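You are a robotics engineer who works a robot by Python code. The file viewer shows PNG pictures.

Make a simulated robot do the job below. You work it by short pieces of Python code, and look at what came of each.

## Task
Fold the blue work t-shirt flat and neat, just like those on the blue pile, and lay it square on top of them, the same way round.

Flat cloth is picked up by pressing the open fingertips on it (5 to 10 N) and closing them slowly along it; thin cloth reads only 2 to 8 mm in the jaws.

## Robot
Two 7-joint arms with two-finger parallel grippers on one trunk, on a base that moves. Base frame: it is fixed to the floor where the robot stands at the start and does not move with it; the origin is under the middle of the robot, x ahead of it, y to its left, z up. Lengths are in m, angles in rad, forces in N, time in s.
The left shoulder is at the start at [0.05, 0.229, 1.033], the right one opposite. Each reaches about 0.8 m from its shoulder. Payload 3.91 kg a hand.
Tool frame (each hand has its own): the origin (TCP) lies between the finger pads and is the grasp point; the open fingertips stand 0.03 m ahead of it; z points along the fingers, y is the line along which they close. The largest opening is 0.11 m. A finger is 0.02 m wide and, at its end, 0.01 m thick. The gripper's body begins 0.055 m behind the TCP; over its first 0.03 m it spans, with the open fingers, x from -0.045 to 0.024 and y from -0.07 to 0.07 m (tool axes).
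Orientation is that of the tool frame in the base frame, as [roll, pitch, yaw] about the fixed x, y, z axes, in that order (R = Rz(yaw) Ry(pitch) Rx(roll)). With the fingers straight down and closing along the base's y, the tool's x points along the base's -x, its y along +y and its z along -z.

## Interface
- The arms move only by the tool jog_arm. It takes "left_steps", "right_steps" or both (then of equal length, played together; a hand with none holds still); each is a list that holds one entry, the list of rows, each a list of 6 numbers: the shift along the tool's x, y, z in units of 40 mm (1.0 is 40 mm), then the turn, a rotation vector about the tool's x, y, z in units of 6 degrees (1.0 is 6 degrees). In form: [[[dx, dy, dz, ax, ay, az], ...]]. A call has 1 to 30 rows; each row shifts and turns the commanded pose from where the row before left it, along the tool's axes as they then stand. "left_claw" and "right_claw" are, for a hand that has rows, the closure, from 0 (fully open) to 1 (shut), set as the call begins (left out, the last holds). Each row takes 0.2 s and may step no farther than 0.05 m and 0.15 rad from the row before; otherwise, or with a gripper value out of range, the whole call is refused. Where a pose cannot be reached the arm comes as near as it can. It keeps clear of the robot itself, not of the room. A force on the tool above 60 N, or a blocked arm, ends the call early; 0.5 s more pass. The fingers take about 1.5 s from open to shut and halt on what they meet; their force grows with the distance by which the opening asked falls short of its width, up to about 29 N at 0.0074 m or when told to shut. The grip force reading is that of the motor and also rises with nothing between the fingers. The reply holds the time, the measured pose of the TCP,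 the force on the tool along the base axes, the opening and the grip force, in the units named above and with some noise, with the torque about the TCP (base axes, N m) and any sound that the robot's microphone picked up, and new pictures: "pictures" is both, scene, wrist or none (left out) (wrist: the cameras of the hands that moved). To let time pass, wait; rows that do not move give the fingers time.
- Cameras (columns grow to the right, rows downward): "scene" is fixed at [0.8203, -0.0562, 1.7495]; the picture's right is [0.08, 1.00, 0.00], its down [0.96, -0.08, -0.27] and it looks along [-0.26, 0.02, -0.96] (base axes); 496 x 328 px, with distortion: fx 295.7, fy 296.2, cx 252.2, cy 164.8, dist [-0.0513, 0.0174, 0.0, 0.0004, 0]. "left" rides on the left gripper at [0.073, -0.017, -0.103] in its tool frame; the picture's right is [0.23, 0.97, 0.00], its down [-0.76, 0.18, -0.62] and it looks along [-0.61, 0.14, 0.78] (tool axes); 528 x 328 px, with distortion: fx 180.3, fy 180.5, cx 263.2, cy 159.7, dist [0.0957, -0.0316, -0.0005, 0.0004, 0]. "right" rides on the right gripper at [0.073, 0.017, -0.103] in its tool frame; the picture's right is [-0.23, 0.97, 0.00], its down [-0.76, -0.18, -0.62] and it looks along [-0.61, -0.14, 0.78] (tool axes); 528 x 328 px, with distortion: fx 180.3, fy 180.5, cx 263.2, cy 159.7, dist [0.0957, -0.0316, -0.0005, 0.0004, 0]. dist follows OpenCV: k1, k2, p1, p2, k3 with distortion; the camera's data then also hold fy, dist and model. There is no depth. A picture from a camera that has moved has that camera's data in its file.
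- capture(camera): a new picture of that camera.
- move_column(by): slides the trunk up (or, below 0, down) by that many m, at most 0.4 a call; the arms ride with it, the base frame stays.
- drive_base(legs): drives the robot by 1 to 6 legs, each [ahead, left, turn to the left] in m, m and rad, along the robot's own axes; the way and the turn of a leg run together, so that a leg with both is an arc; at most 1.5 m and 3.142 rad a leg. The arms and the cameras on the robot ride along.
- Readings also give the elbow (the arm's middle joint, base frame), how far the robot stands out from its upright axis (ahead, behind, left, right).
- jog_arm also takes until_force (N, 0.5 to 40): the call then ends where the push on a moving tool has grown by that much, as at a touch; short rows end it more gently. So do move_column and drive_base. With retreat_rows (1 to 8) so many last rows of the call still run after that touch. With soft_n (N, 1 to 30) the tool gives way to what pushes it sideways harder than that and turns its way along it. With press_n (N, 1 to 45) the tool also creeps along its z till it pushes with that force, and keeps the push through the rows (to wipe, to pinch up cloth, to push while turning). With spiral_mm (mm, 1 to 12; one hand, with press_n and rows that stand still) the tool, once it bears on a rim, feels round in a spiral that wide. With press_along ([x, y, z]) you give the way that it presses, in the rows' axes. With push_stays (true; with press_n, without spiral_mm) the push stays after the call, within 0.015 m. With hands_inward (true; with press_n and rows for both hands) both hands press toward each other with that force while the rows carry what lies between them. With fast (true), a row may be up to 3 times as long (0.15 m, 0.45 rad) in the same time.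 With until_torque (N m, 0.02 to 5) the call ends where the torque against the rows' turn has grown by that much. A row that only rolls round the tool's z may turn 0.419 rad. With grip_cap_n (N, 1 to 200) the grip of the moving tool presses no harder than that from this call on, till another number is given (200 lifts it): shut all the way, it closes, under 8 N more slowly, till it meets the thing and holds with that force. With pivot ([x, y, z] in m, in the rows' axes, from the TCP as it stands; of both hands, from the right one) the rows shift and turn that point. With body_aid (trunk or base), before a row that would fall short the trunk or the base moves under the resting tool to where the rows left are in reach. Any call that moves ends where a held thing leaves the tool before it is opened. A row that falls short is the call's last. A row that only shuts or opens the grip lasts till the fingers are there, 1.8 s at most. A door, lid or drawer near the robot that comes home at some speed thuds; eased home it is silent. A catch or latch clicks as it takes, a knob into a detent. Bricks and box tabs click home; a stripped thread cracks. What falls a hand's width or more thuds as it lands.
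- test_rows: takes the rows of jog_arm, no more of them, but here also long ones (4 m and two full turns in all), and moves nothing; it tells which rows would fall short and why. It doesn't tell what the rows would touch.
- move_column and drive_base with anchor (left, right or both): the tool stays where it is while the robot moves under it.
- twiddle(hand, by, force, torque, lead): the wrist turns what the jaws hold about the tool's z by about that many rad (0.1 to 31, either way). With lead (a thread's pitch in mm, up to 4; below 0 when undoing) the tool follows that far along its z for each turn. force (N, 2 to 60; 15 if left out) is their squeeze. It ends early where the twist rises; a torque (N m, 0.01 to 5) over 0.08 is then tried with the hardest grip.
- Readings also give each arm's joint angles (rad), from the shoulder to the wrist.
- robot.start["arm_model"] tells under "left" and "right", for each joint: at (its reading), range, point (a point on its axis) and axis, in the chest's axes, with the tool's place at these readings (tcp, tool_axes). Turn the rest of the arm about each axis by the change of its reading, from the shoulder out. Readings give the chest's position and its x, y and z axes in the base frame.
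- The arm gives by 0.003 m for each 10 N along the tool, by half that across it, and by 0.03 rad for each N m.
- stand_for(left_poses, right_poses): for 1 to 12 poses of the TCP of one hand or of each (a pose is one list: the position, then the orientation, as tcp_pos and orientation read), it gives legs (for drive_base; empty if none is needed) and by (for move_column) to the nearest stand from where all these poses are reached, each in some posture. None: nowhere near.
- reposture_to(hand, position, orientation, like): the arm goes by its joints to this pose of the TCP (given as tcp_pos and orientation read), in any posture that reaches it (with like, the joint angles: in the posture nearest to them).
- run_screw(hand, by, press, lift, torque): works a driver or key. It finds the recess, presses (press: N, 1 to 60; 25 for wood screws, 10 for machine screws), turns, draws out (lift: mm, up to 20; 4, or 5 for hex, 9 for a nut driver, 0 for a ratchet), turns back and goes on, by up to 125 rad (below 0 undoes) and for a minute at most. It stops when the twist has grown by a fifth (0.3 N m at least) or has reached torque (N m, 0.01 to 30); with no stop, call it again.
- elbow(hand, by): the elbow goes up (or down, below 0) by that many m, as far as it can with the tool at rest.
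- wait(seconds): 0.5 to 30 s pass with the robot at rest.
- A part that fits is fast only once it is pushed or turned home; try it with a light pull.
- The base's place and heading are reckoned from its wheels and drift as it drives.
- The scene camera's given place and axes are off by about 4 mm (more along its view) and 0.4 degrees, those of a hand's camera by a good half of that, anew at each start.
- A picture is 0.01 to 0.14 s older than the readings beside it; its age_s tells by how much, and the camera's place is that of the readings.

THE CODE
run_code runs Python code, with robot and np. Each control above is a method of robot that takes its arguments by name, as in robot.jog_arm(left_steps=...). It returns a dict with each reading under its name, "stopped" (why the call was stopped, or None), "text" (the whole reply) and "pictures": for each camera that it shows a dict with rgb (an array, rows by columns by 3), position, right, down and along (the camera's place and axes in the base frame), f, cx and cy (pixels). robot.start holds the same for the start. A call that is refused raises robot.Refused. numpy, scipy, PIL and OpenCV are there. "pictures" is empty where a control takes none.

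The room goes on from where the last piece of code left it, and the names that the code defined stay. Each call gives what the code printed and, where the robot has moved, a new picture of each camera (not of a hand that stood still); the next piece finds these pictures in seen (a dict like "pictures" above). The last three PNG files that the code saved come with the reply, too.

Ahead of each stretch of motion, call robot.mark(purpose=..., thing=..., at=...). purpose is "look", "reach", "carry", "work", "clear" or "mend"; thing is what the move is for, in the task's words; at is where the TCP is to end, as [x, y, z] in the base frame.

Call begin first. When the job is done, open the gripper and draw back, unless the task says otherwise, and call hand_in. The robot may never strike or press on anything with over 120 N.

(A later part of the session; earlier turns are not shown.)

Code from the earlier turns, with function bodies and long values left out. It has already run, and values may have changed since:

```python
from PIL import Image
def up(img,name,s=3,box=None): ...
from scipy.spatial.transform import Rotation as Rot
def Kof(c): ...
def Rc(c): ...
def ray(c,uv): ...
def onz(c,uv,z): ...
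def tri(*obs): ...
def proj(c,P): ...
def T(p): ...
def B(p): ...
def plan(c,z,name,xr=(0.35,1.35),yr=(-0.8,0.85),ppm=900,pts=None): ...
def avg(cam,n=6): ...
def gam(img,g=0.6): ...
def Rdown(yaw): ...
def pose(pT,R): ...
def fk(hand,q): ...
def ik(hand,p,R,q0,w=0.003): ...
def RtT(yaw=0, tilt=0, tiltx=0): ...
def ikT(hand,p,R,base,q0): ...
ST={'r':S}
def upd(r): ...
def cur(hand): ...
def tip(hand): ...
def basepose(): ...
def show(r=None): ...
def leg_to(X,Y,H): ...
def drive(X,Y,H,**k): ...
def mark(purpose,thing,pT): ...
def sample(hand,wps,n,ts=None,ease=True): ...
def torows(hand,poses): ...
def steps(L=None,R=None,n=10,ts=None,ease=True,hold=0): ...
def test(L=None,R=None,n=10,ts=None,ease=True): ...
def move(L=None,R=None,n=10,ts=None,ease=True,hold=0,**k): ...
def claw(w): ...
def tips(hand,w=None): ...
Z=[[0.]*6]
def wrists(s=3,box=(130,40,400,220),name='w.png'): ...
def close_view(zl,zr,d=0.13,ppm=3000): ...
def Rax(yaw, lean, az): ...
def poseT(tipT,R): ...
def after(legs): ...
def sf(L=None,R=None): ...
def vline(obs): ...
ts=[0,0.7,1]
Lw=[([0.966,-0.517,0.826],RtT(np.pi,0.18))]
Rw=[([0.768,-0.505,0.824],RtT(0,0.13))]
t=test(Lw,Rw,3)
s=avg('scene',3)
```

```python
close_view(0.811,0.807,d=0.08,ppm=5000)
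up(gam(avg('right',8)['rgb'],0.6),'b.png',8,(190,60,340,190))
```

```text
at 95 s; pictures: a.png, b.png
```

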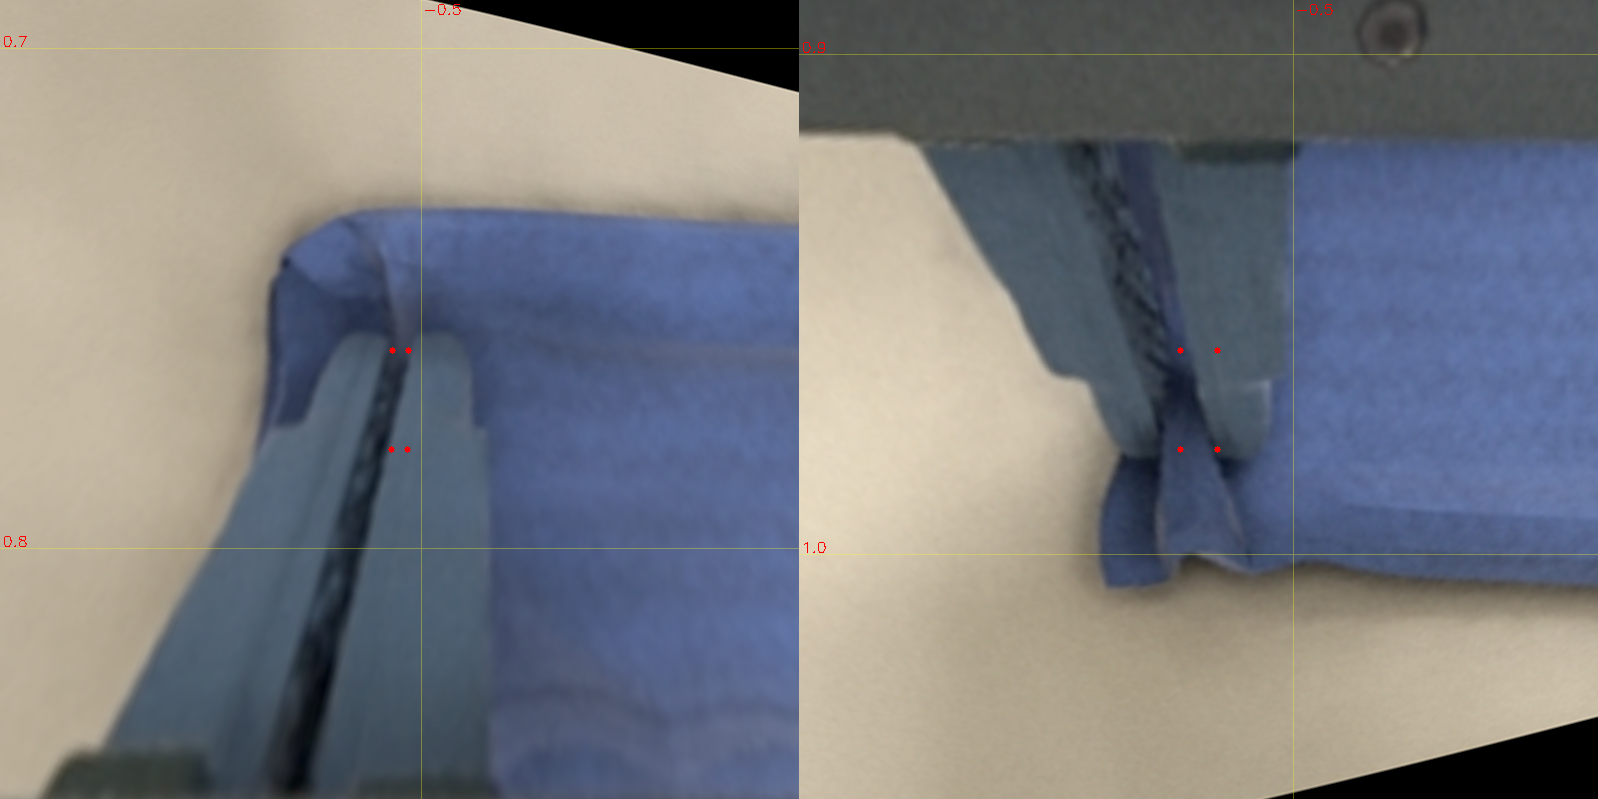

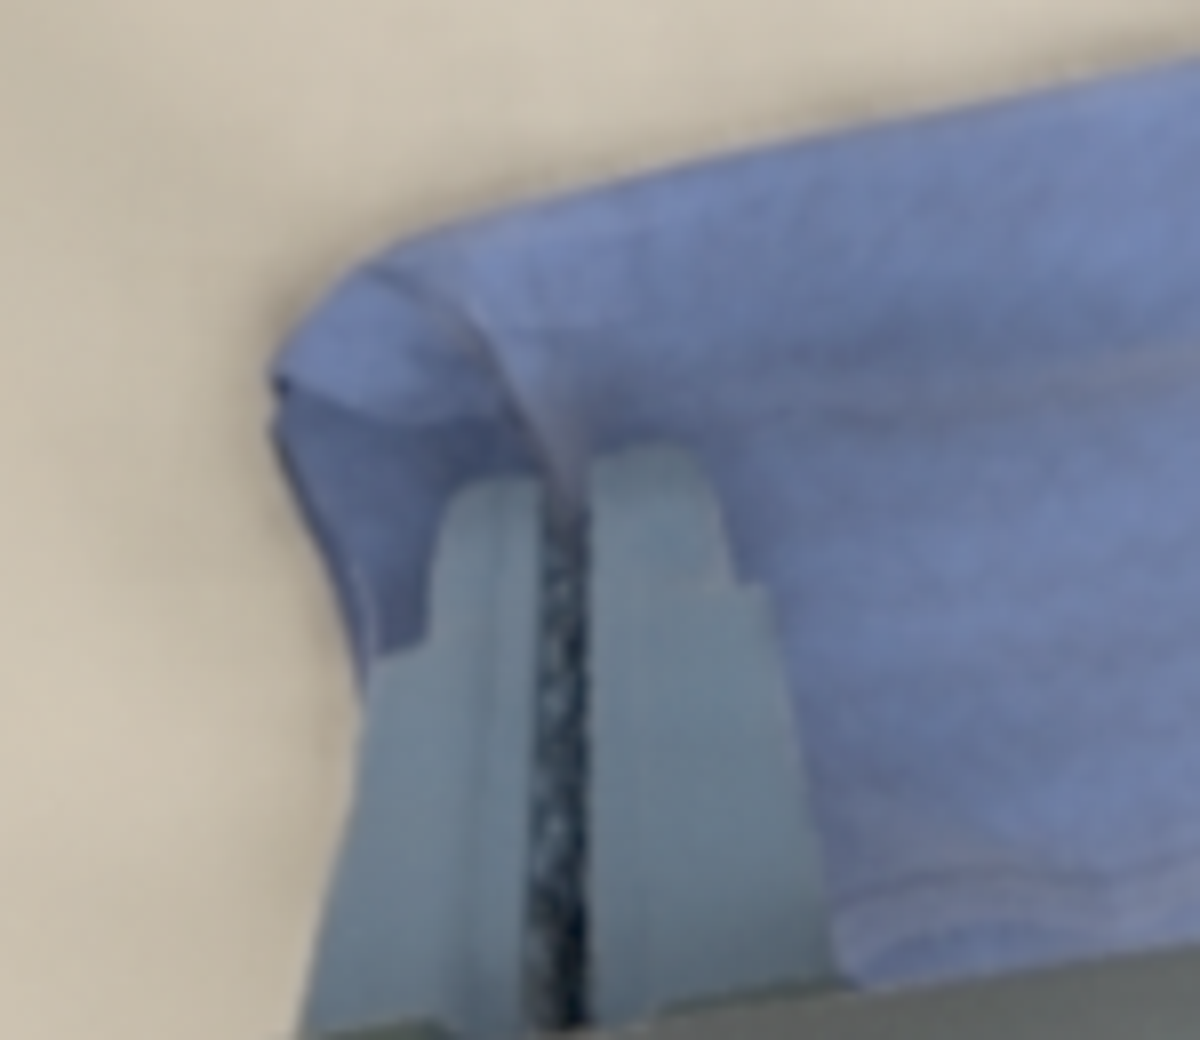

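```python
mark('mend','blue work t-shirt',[0.776,-0.495,0.837])
pr=tip('right')
Rw=[(pr+[0,0,0.004],RtT(0,0.14)),([0.774,-0.496,0.817],RtT(0,0.16))]
t=test(None,Rw,5,[0,0.4,1])
r=move(None,Rw,5,[0,0.4,1],right_claw=claw(0.056));show()
close_view(0.811,0.807,d=0.08,ppm=5000)
```

```text
every row is in reach
t 97.2 stopped None base [ 0.2945 -0.2581 -0.8082] chest z 1.0343 out [0.7, 0.3, 0.41, 0.3]
left tip [ 0.9693 -0.5188  0.8111] z [ 0.19 -0.   -0.98] y [-0. -1.  0.] F [0.3 0.4 9.9] w 0.0075 21.1 elb [ 0.78 -0.26  1.03] q [ 1.56  0.48 -1.59  0.78 -1.73  1.47  1.12]
right tip [ 0.7739 -0.4966  0.8123] z [ 0.15  0.   -0.99] y [0. 1. 0.] F [0.4 0.1 0.3] w 0.0563 0.0 elb [ 0.45 -0.57  1.05] q [ 1.63 -0.37 -1.71  0.76 -1.46  1.36 -2.83]
at 99 s; pictures: scene, right, a.png
```

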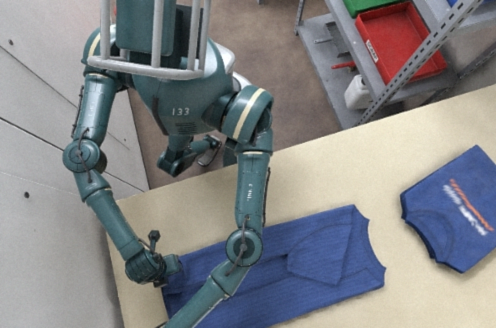

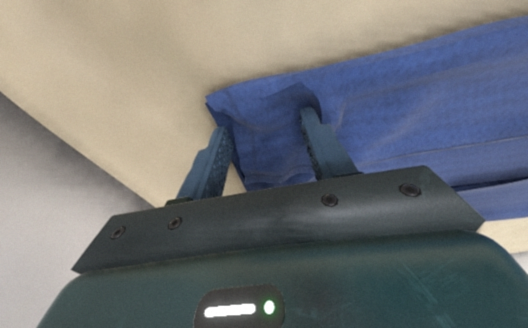

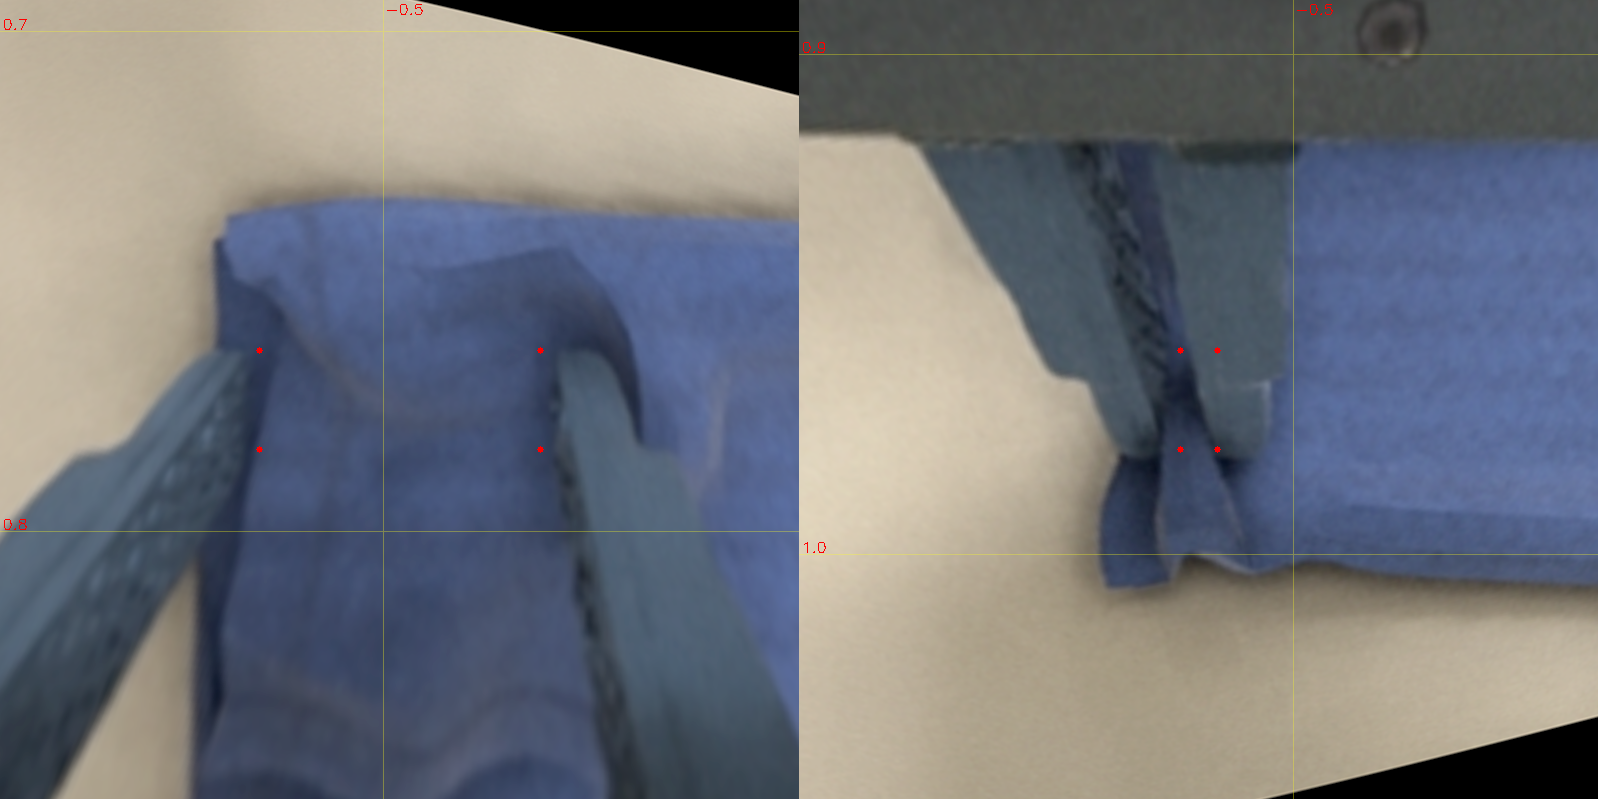

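```python
r=upd(robot.jog_arm(right_steps=[Z*5],press_n=10));show()
r=upd(robot.jog_arm(right_steps=[Z*3],right_claw=1.0,press_n=10));show()
close_view(0.811,0.807,d=0.08,ppm=5000)
up(gam(avg('right',8)['rgb'],0.6),'b.png',8,(190,60,340,190))
```

```text
t 104.0 stopped None base [ 0.2945 -0.2581 -0.8082] chest z 1.0343 out [0.7, 0.3, 0.41, 0.3]
left tip [ 0.9694 -0.5188  0.8112] z [ 0.18 -0.   -0.98] y [-0. -1.  0.] F [-0.8  0.9  8.7] w 0.0075 21.6 elb [ 0.78 -0.26  1.03] q [ 1.56  0.47 -1.59  0.77 -1.72  1.47  1.12]
right tip [ 0.7747 -0.4961  0.8067] z [ 0.15  0.01 -0.99] y [0.   1.   0.01] F [-1.6  0.1  9.2] w 0.0563 0.1 elb [ 0.45 -0.57  1.04] q [ 1.62 -0.37 -1.72  0.74 -1.46  1.35 -2.84]
t 109.5 stopped None base [ 0.2945 -0.2581 -0.8082] chest z 1.0343 out [0.7, 0.3, 0.41, 0.3]
left tip [ 0.9693 -0.5188  0.8111] z [ 0.18 -0.   -0.98] y [-0. -1.  0.] F [-0.9  0.6  9.6] w 0.0075 21.3 elb [ 0.78 -0.26  1.03] q [ 1.56  0.47 -1.58  0.77 -1.72  1.47  1.11]
right tip [ 0.7763 -0.4954  0.8068] z [ 0.16 -0.   -0.99] y [-0.  1. -0.] F [1.4 1.4 8.4] w 0.0063 13.1 elb [ 0.45 -0.57  1.04] q [ 1.62 -0.37 -1.72  0.75 -1.47  1.34 -2.83]
at 110 s; pictures: scene, right, a.png, b.png
```

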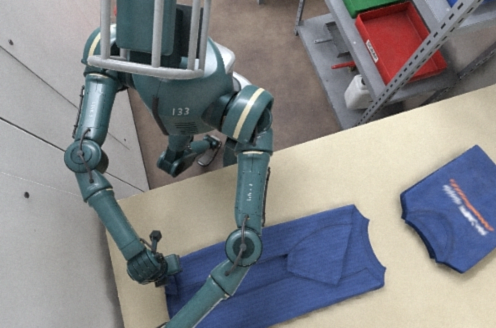

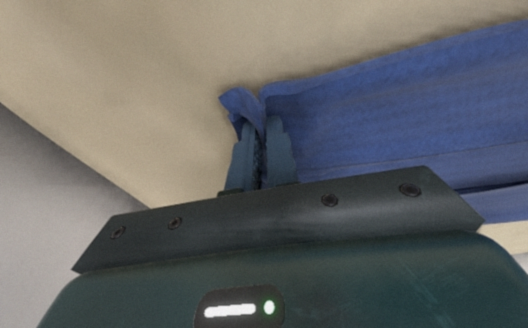

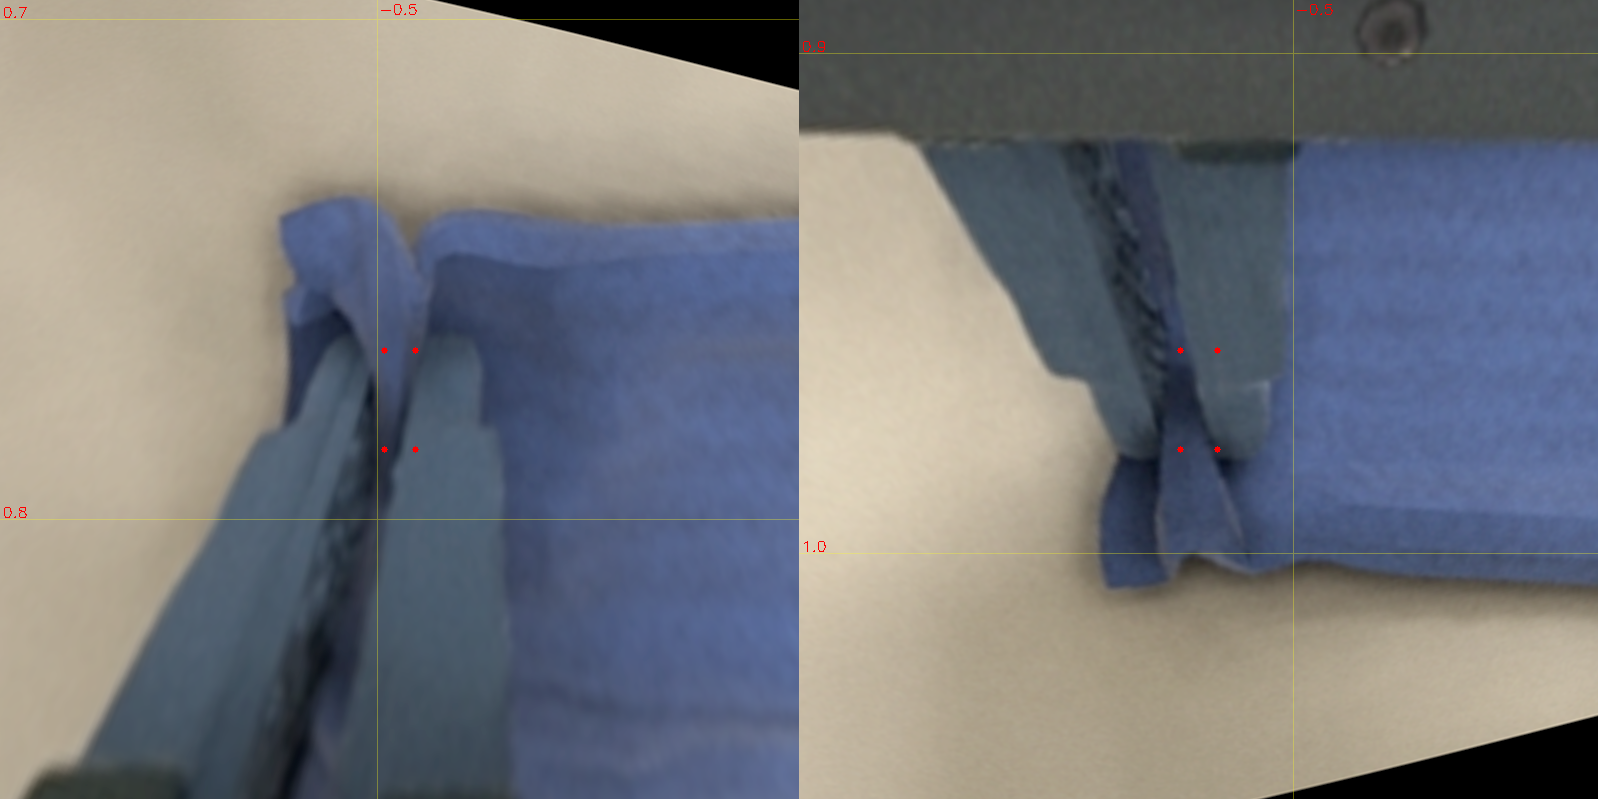

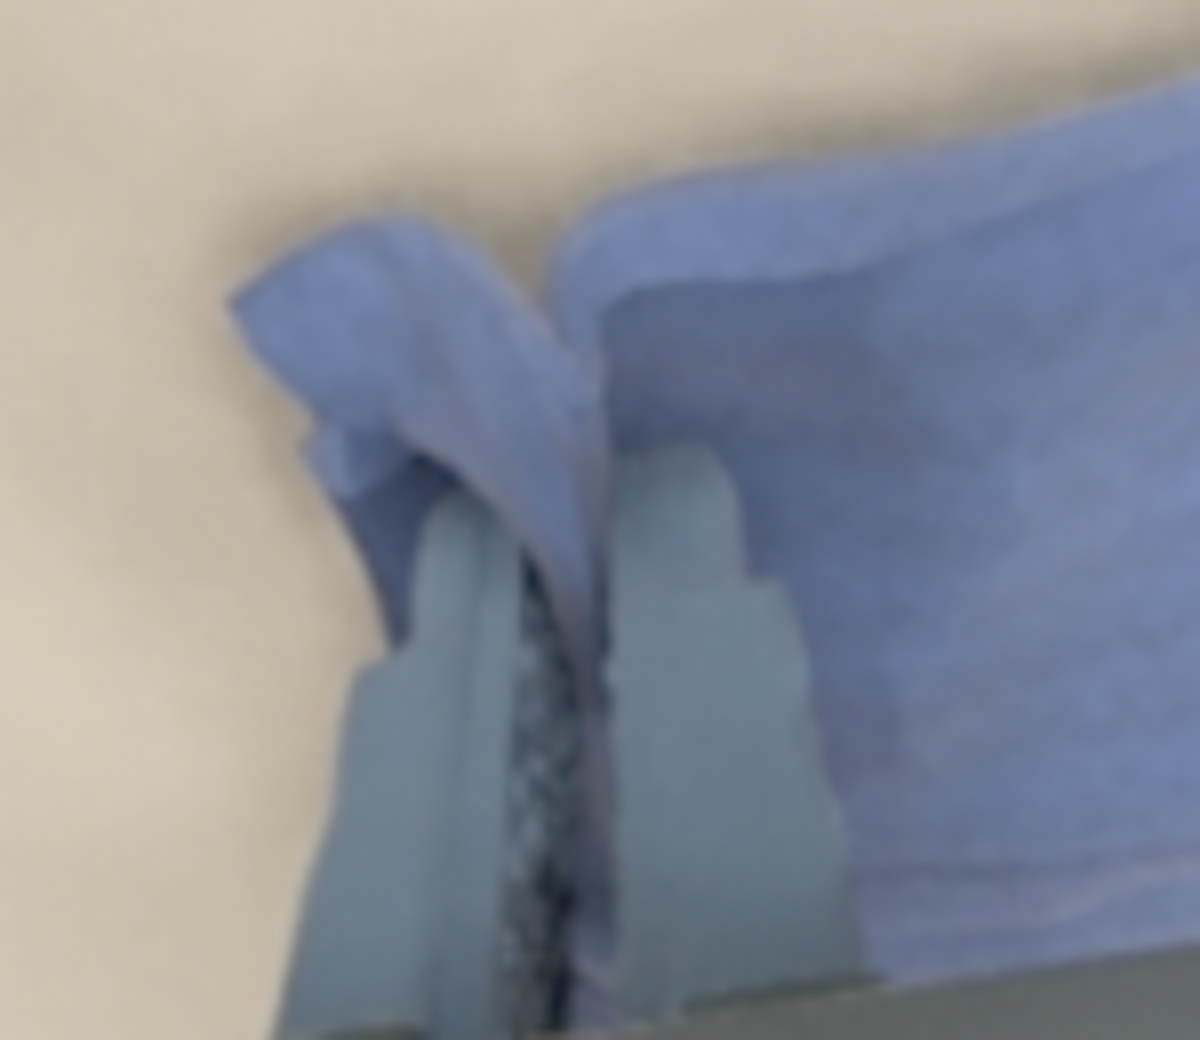

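```python
def rel(w,hb):
    b=basepose();Rr=Rot.from_euler('z',b[2]-hb[2]).as_matrix();dz=ST['r']['chest position'][2]-hb[3] if len(hb)>3 else 0
    return (Rr@(np.array(w[0],float)-[hb[0],hb[1],0])+[b[0],b[1],dz],Rr@w[1])
def longrows(hand,wps):
    p,R=cur(hand);rows=[]
    for t_,Q in wps:
        q=np.array(t_)-0.03*Q[:,2];d=R.T@(q-p);w=Rot.from_matrix(R.T@Q).as_rotvec()
        rows.append([float(v) for v in np.r_[d/0.04,w/np.radians(6)]]);p,R=q,Q
    return [rows]
def testat(hb,L,R):
    return robot.test_rows(left_steps=longrows('left',[rel(w,hb) for w in L]),right_steps=longrows('right',[rel(w,hb) for w in R]))['text']
L=[([0.975,-0.14,0.94],RtT(np.pi,0.18)),([0.98,0.045,0.835],RtT(np.pi,0.18)),([0.98,0.11,0.83],RtT(np.pi,0.18,0.1))]
R=[([0.782,-0.13,0.94],RtT(0,0.16)),([0.785,0.04,0.835],RtT(0,0.16)),([0.785,0.11,0.83],RtT(0,0.16,0.1))]
for hb in [(0.30,0.12,-30),(0.31,0.10,-25),(0.31,0.13,-25),(0.32,0.10,-20),(0.32,0.14,-20),(0.33,0.12,-15)]:
    print(hb,testat((hb[0],hb[1],np.radians(hb[2])),L,R))
```

```text
(0.3, 0.12, -30) left hand would fall short: row 1, 2 (row 1: the arm is stretched; short by 0.107 m and 0.122 rad; another posture of the arm reaches the last pose; with body_aid the robot looks for a place from which the rows are in reach)
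(0.31, 0.1, -25) left hand would fall short: row 1, 2 (row 1: the arm is stretched; short by 0.111 m and 0.14 rad; another posture of the arm reaches the last pose; with body_aid the robot looks for a place from which the rows are in reach)
(0.31, 0.13, -25) left hand would fall short: row 1, 2 (row 1: the arm is stretched; short by 0.15 m and 0.175 rad; another posture of the arm reaches the last pose; with body_aid the robot looks for a place from which the rows are in reach)
(0.32, 0.1, -20) left hand would fall short: row 1, 2 (row 1: the arm is stretched; short by 0.14 m and 0.175 rad; another posture of the arm reaches the last pose; with body_aid the robot looks for a place from which the rows are in reach)
(0.32, 0.14, -20) left hand would fall short: row 1, 2 (row 1: the arm is stretched; short by 0.192 m and 0.227 rad; another posture of the arm reaches the last pose; with body_aid the robot looks for a place from which the rows are in reach)
(0.33, 0.12, -15) left hand would fall short: row 1, 2 (row 1: joint 4 at its end (1 is at the shoulder); short by 0.189 m and 0.244 rad; the last pose is in reach with the trunk moved by -0.05 m; with body_aid the robot looks for a place from which the rows are in reach)
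at 110 s; pictures: scene
```

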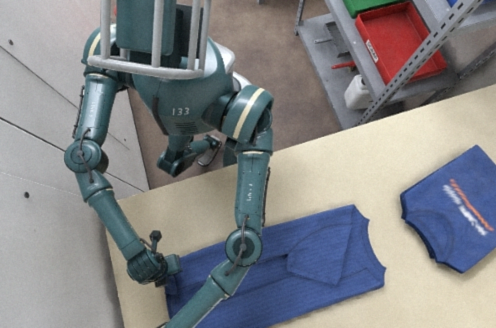

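```python
L=[([0.975,-0.07,0.92],RtT(np.pi,0.2)),([0.98,0.045,0.835],RtT(np.pi,0.2)),([0.98,0.11,0.83],RtT(np.pi,0.2,0.1))]
R=[([0.782,-0.06,0.92],RtT(0,0.22)),([0.785,0.04,0.835],RtT(0,0.22)),([0.785,0.11,0.83],RtT(0,0.22,0.15))]
for hb in [(0.295,0.13,-46),(0.30,0.12,-38),(0.30,0.10,-33),(0.31,0.07,-28),(0.315,0.05,-24),(0.32,0.03,-20)]:
    print(hb,testat((hb[0],hb[1],np.radians(hb[2])),L,R))
```

```text
(0.295, 0.13, -46) right hand would fall short: row 1, 2, 3 (row 1: joint 2 at its end (1 is at the shoulder); short by 0.007 m and 0.0 rad; no clear posture reaches the last pose from here; it does with the base 0.0 m ahead and 0.1 to the left; it does with the tool turned by [0.436, -0.297, 0.017] rad about the base axes; with body_aid the robot looks for a place from which the rows are in reach)
(0.3, 0.12, -38) right hand would fall short: row 2, 3 (row 2: joint 2 at its end (1 is at the shoulder); short by 0.006 m and 0.0 rad; no clear posture reaches the last pose from here; it does with the base 0.071 m ahead and 0.071 to the left; it does with the tool turned by [0.262, 0.017, 0.052] rad about the base axes; with body_aid the robot looks for a place from which the rows are in reach)
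(0.3, 0.1, -33) right hand would fall short: row 3 (row 3: joint 2 at its end (1 is at the shoulder); short by 0.031 m and 0.07 rad; no clear posture reaches the last pose from here; it does with the base 0.071 m ahead and 0.071 to the left; it does with the tool turned by [0.262, -0.017, 0.052] rad about the base axes; with body_aid the robot looks for a place from which the rows are in reach)
(0.31, 0.07, -28) every row is in reach
(0.315, 0.05, -24) every row is in reach
(0.32, 0.03, -20) every row is in reach
at 110 s; pictures: scene
```

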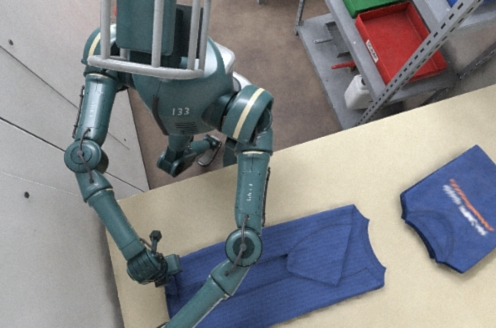

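```python
mark('work','blue work t-shirt',[0.88,0.04,0.86])
Lw=[([0.969,-0.51,0.86],RtT(np.pi,0.19)),([0.972,-0.455,0.945],RtT(np.pi,0.2))]
Rw=[([0.775,-0.49,0.853],RtT(0,0.2)),([0.777,-0.448,0.935],RtT(0,0.3))]
ts=[0,0.35,1]
t=test(Lw,Rw,8,ts)
if 'every row' in t:
    r=move(Lw,Rw,8,ts);show()
    wrists(name='w0.png',box=(100,0,400,200),s=2)
    up(avg('scene',1)['rgb'],'s0.png',2)
```

```text
every row is in reach
t 111.7 stopped None base [ 0.2945 -0.2581 -0.8082] chest z 1.0344 out [0.66, 0.3, 0.46, 0.3]
left tip [ 0.9729 -0.4545  0.9396] z [ 0.2   0.   -0.98] y [ 0. -1. -0.] F [0.  0.5 0.1] w 0.0073 21.0 elb [ 0.79 -0.2   1.09] q [ 1.78  0.67 -1.55  1.02 -1.7   1.71  1.13]
right tip [ 0.7779 -0.449   0.9296] z [ 0.28  0.   -0.96] y [-0.  1.  0.] F [0.9 0.5 0.2] w 0.0061 12.8 elb [ 0.44 -0.57  1.11] q [ 1.85 -0.34 -1.58  0.93 -1.43  1.39 -2.66]
at 112 s; pictures: scene, right, left, w0.png, s0.png
```

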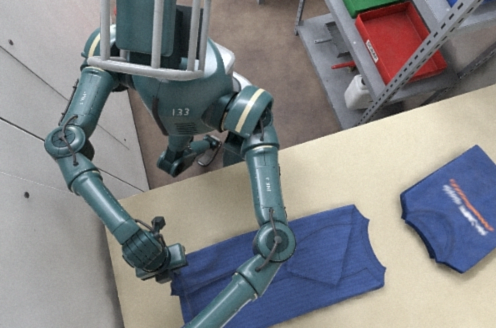

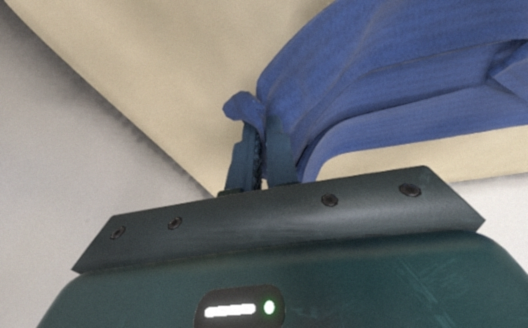

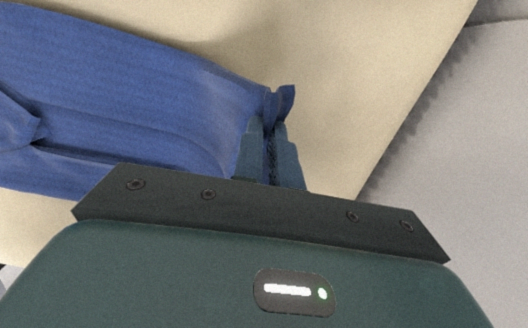

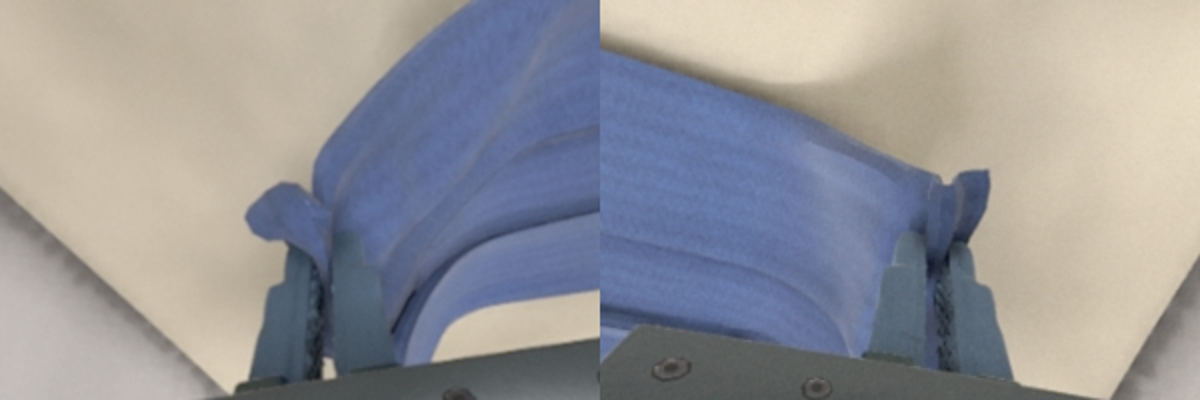

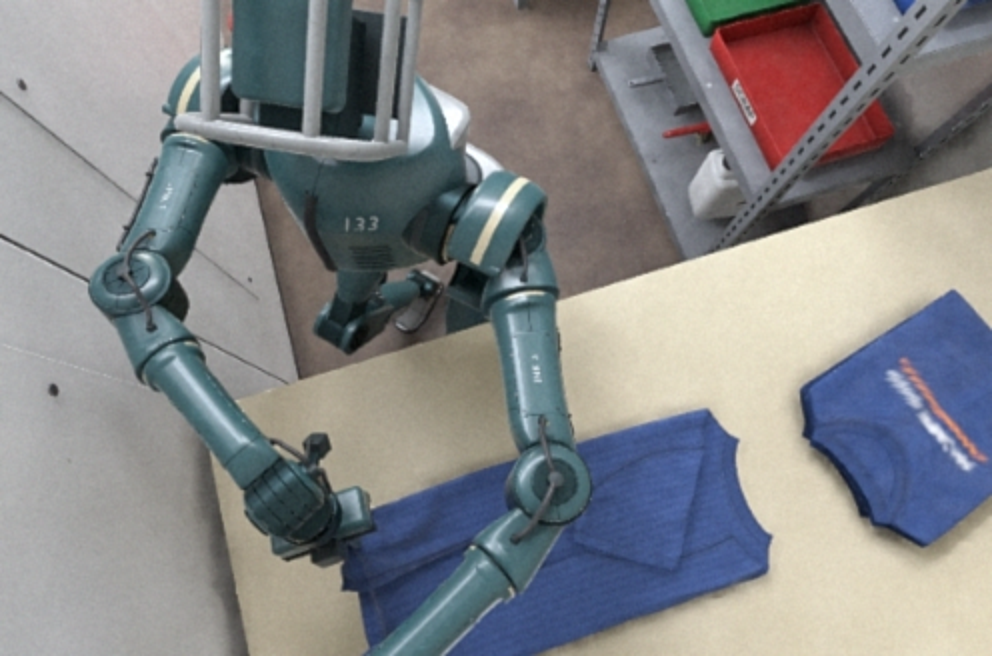

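```python
b=basepose()
r=drive(b[0]+0.002,0.09,b[2]);show()
up(avg('scene',1)['rgb'],'s0.png',2)
if not r['stopped']:
    r=drive(0.305,0.055,np.radians(-26),anchor='both');show()
    s=avg('scene',3);_=plan(s,0.81,'plan.png',xr=(0.6,1.1),yr=(-0.6,0.3),ppm=1700)
    l1=avg('left',3);r1=avg('right',3)
    a=plan(l1,0.81,None,xr=(0.65,1.1),yr=(-0.32,0.25),ppm=1400)
    b=plan(r1,0.807,None,xr=(0.65,1.1),yr=(-0.32,0.25),ppm=1400)
    Image.fromarray(gam(np.hstack([b,a]),0.8)).save('a.png')
```

```text
t 114.6 stopped None base [ 0.2965  0.091  -0.8102] chest z 1.034 out [0.66, 0.3, 0.46, 0.3]
left tip [ 0.9757 -0.1078  0.9397] z [ 0.2   0.   -0.98] y [ 0. -1. -0.] F [-0.1  0.6 -0.4] w 0.0073 20.6 elb [0.8  0.15 1.09] q [ 1.78  0.67 -1.55  1.02 -1.7   1.71  1.13]
right tip [ 0.7808 -0.1019  0.929 ] z [ 0.28  0.   -0.96] y [0. 1. 0.] F [0.8 0.3 0.2] w 0.0061 12.7 elb [ 0.44 -0.22  1.11] q [ 1.85 -0.34 -1.58  0.93 -1.43  1.39 -2.66]
t 118.5 stopped None base [ 0.3026  0.0516 -0.4432] chest z 1.0342 out [0.73, 0.3, 0.3, 0.3]
left tip [ 0.9766 -0.1007  0.9395] z [ 0.2   0.01 -0.98] y [ 0.01 -1.   -0.  ] F [-0.2  0.3  0.1] w 0.0073 21.0 elb [0.72 0.1  1.09] q [ 1.77  0.05 -1.53  0.44 -1.69  1.64  0.83]
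right tip [ 0.7815 -0.0968  0.9291] z [ 0.29  0.01 -0.96] y [-0.01  1.    0.  ] F [ 0.1  0.5 -0.1] w 0.0061 12.9 elb [ 0.51 -0.32  1.13] q [ 1.88  0.11 -1.63  1.44 -1.48  1.4  -2.26]
at 119 s; pictures: scene, right, left, s0.png, plan.png, a.png
```

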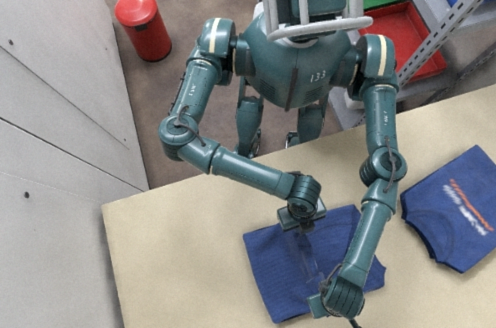

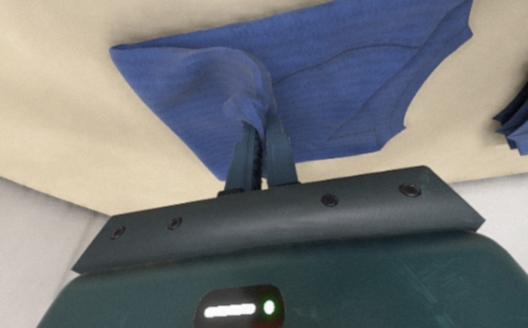

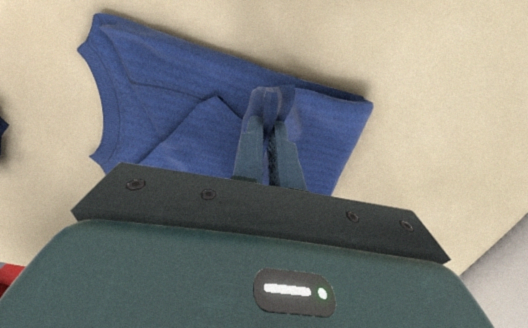

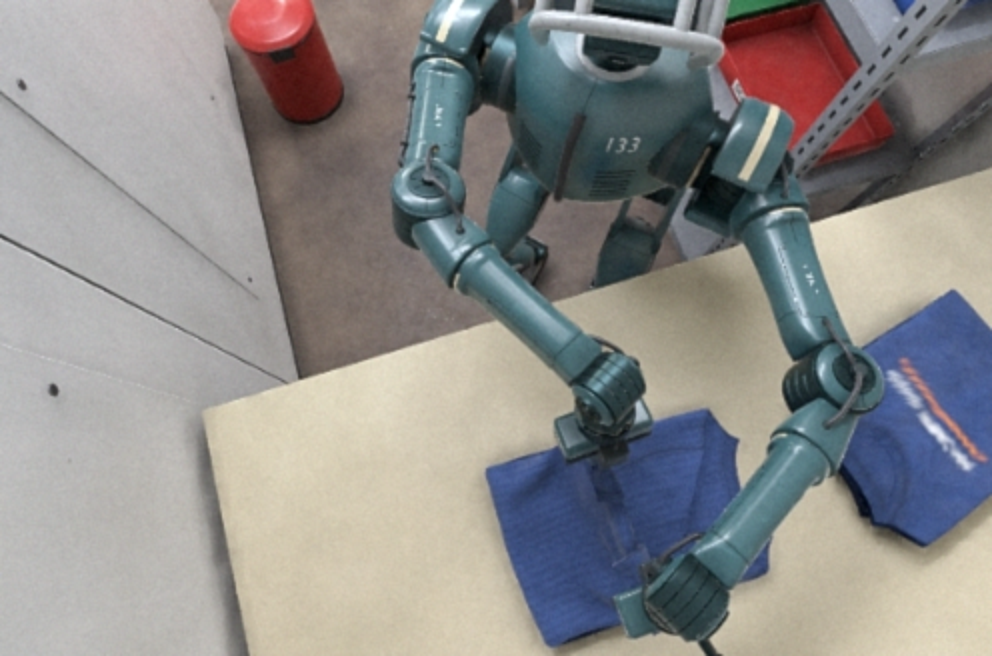

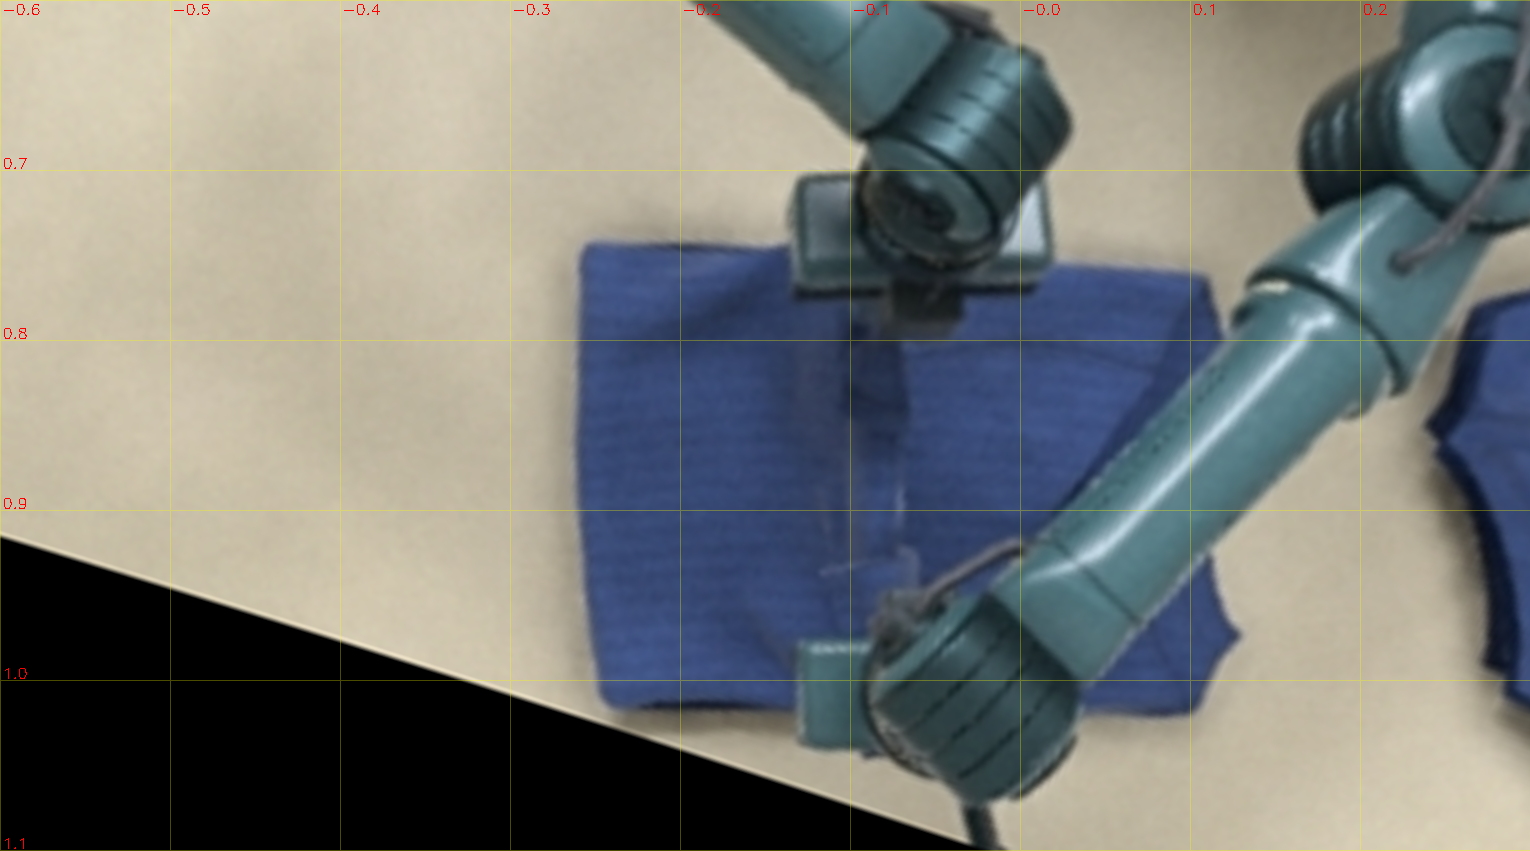

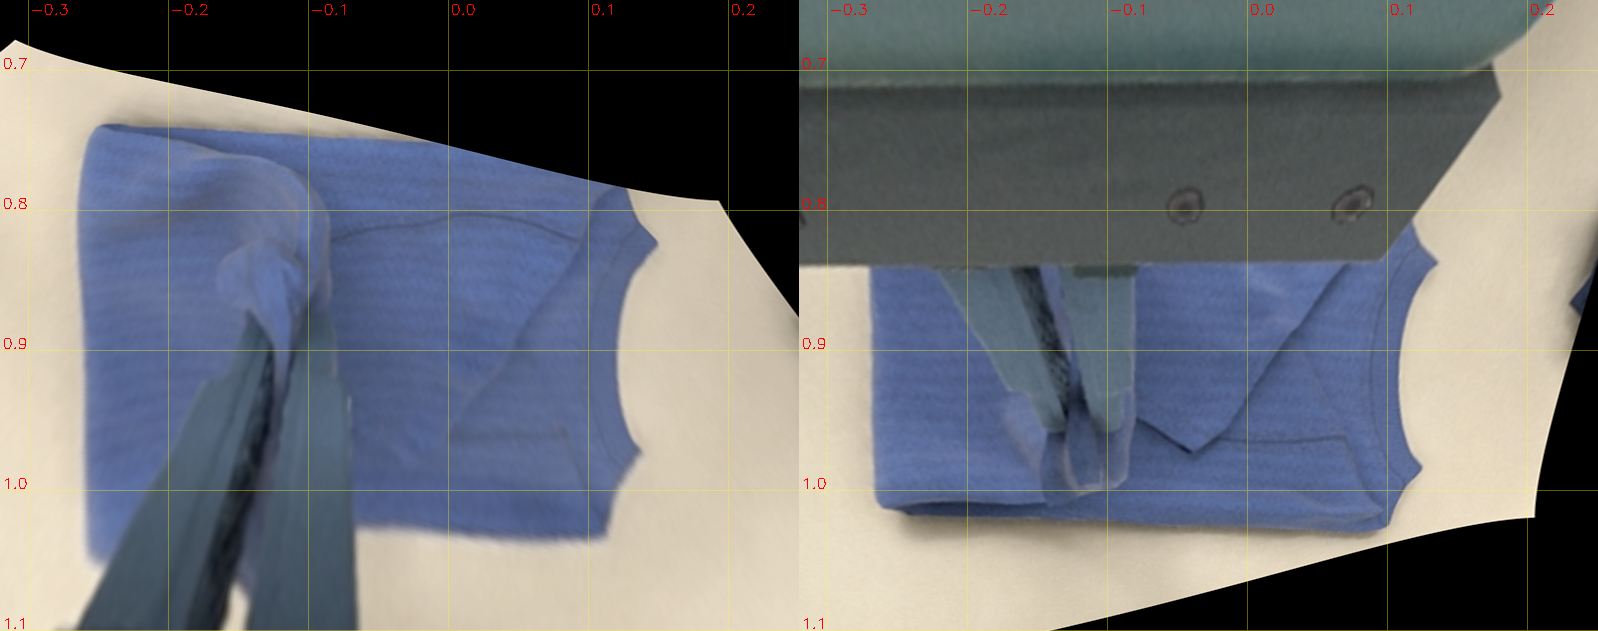

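```python
Lw=[([0.988,-0.02,0.895],RtT(np.pi,0.22,-0.05)),([0.996,0.040,0.834],RtT(np.pi,0.22,-0.12))]
Rw=[([0.793,-0.014,0.888],RtT(0,0.24,-0.03)),([0.800,0.047,0.830],RtT(0,0.22,-0.05))]
t=test(Lw,Rw,8)
if 'every row' in t:
    r=move(Lw,Rw,8);show()
    s=avg('scene',3);_=plan(s,0.815,'plan.png',xr=(0.65,1.1),yr=(-0.35,0.3),ppm=2000)
    wrists(box=(100,0,400,200))
    close_view(0.815,0.812)
```

```text
every row is in reach
t 121.3 stopped None base [ 0.3026  0.0515 -0.4432] chest z 1.0342 out [0.68, 0.3, 0.47, 0.3]
left tip [0.9957 0.0402 0.8342] z [ 0.22 -0.12 -0.97] y [ 0.   -0.99  0.12] F [-0.1  0.4  0.6] w 0.0073 20.4 elb [0.75 0.29 1.03] q [ 1.56  0.69 -1.51  1.18 -1.71  1.39  0.96]
right tip [0.7998 0.0473 0.8312] z [ 0.22 -0.05 -0.97] y [ 0.    1.   -0.05] F [0.  0.  0.5] w 0.0061 12.6 elb [ 0.56 -0.17  1.08] q [ 1.73 -0.39 -1.74  1.02 -1.54  1.36 -2.17]
at 121 s; pictures: scene, right, left, plan.png, w.png, a.png
```

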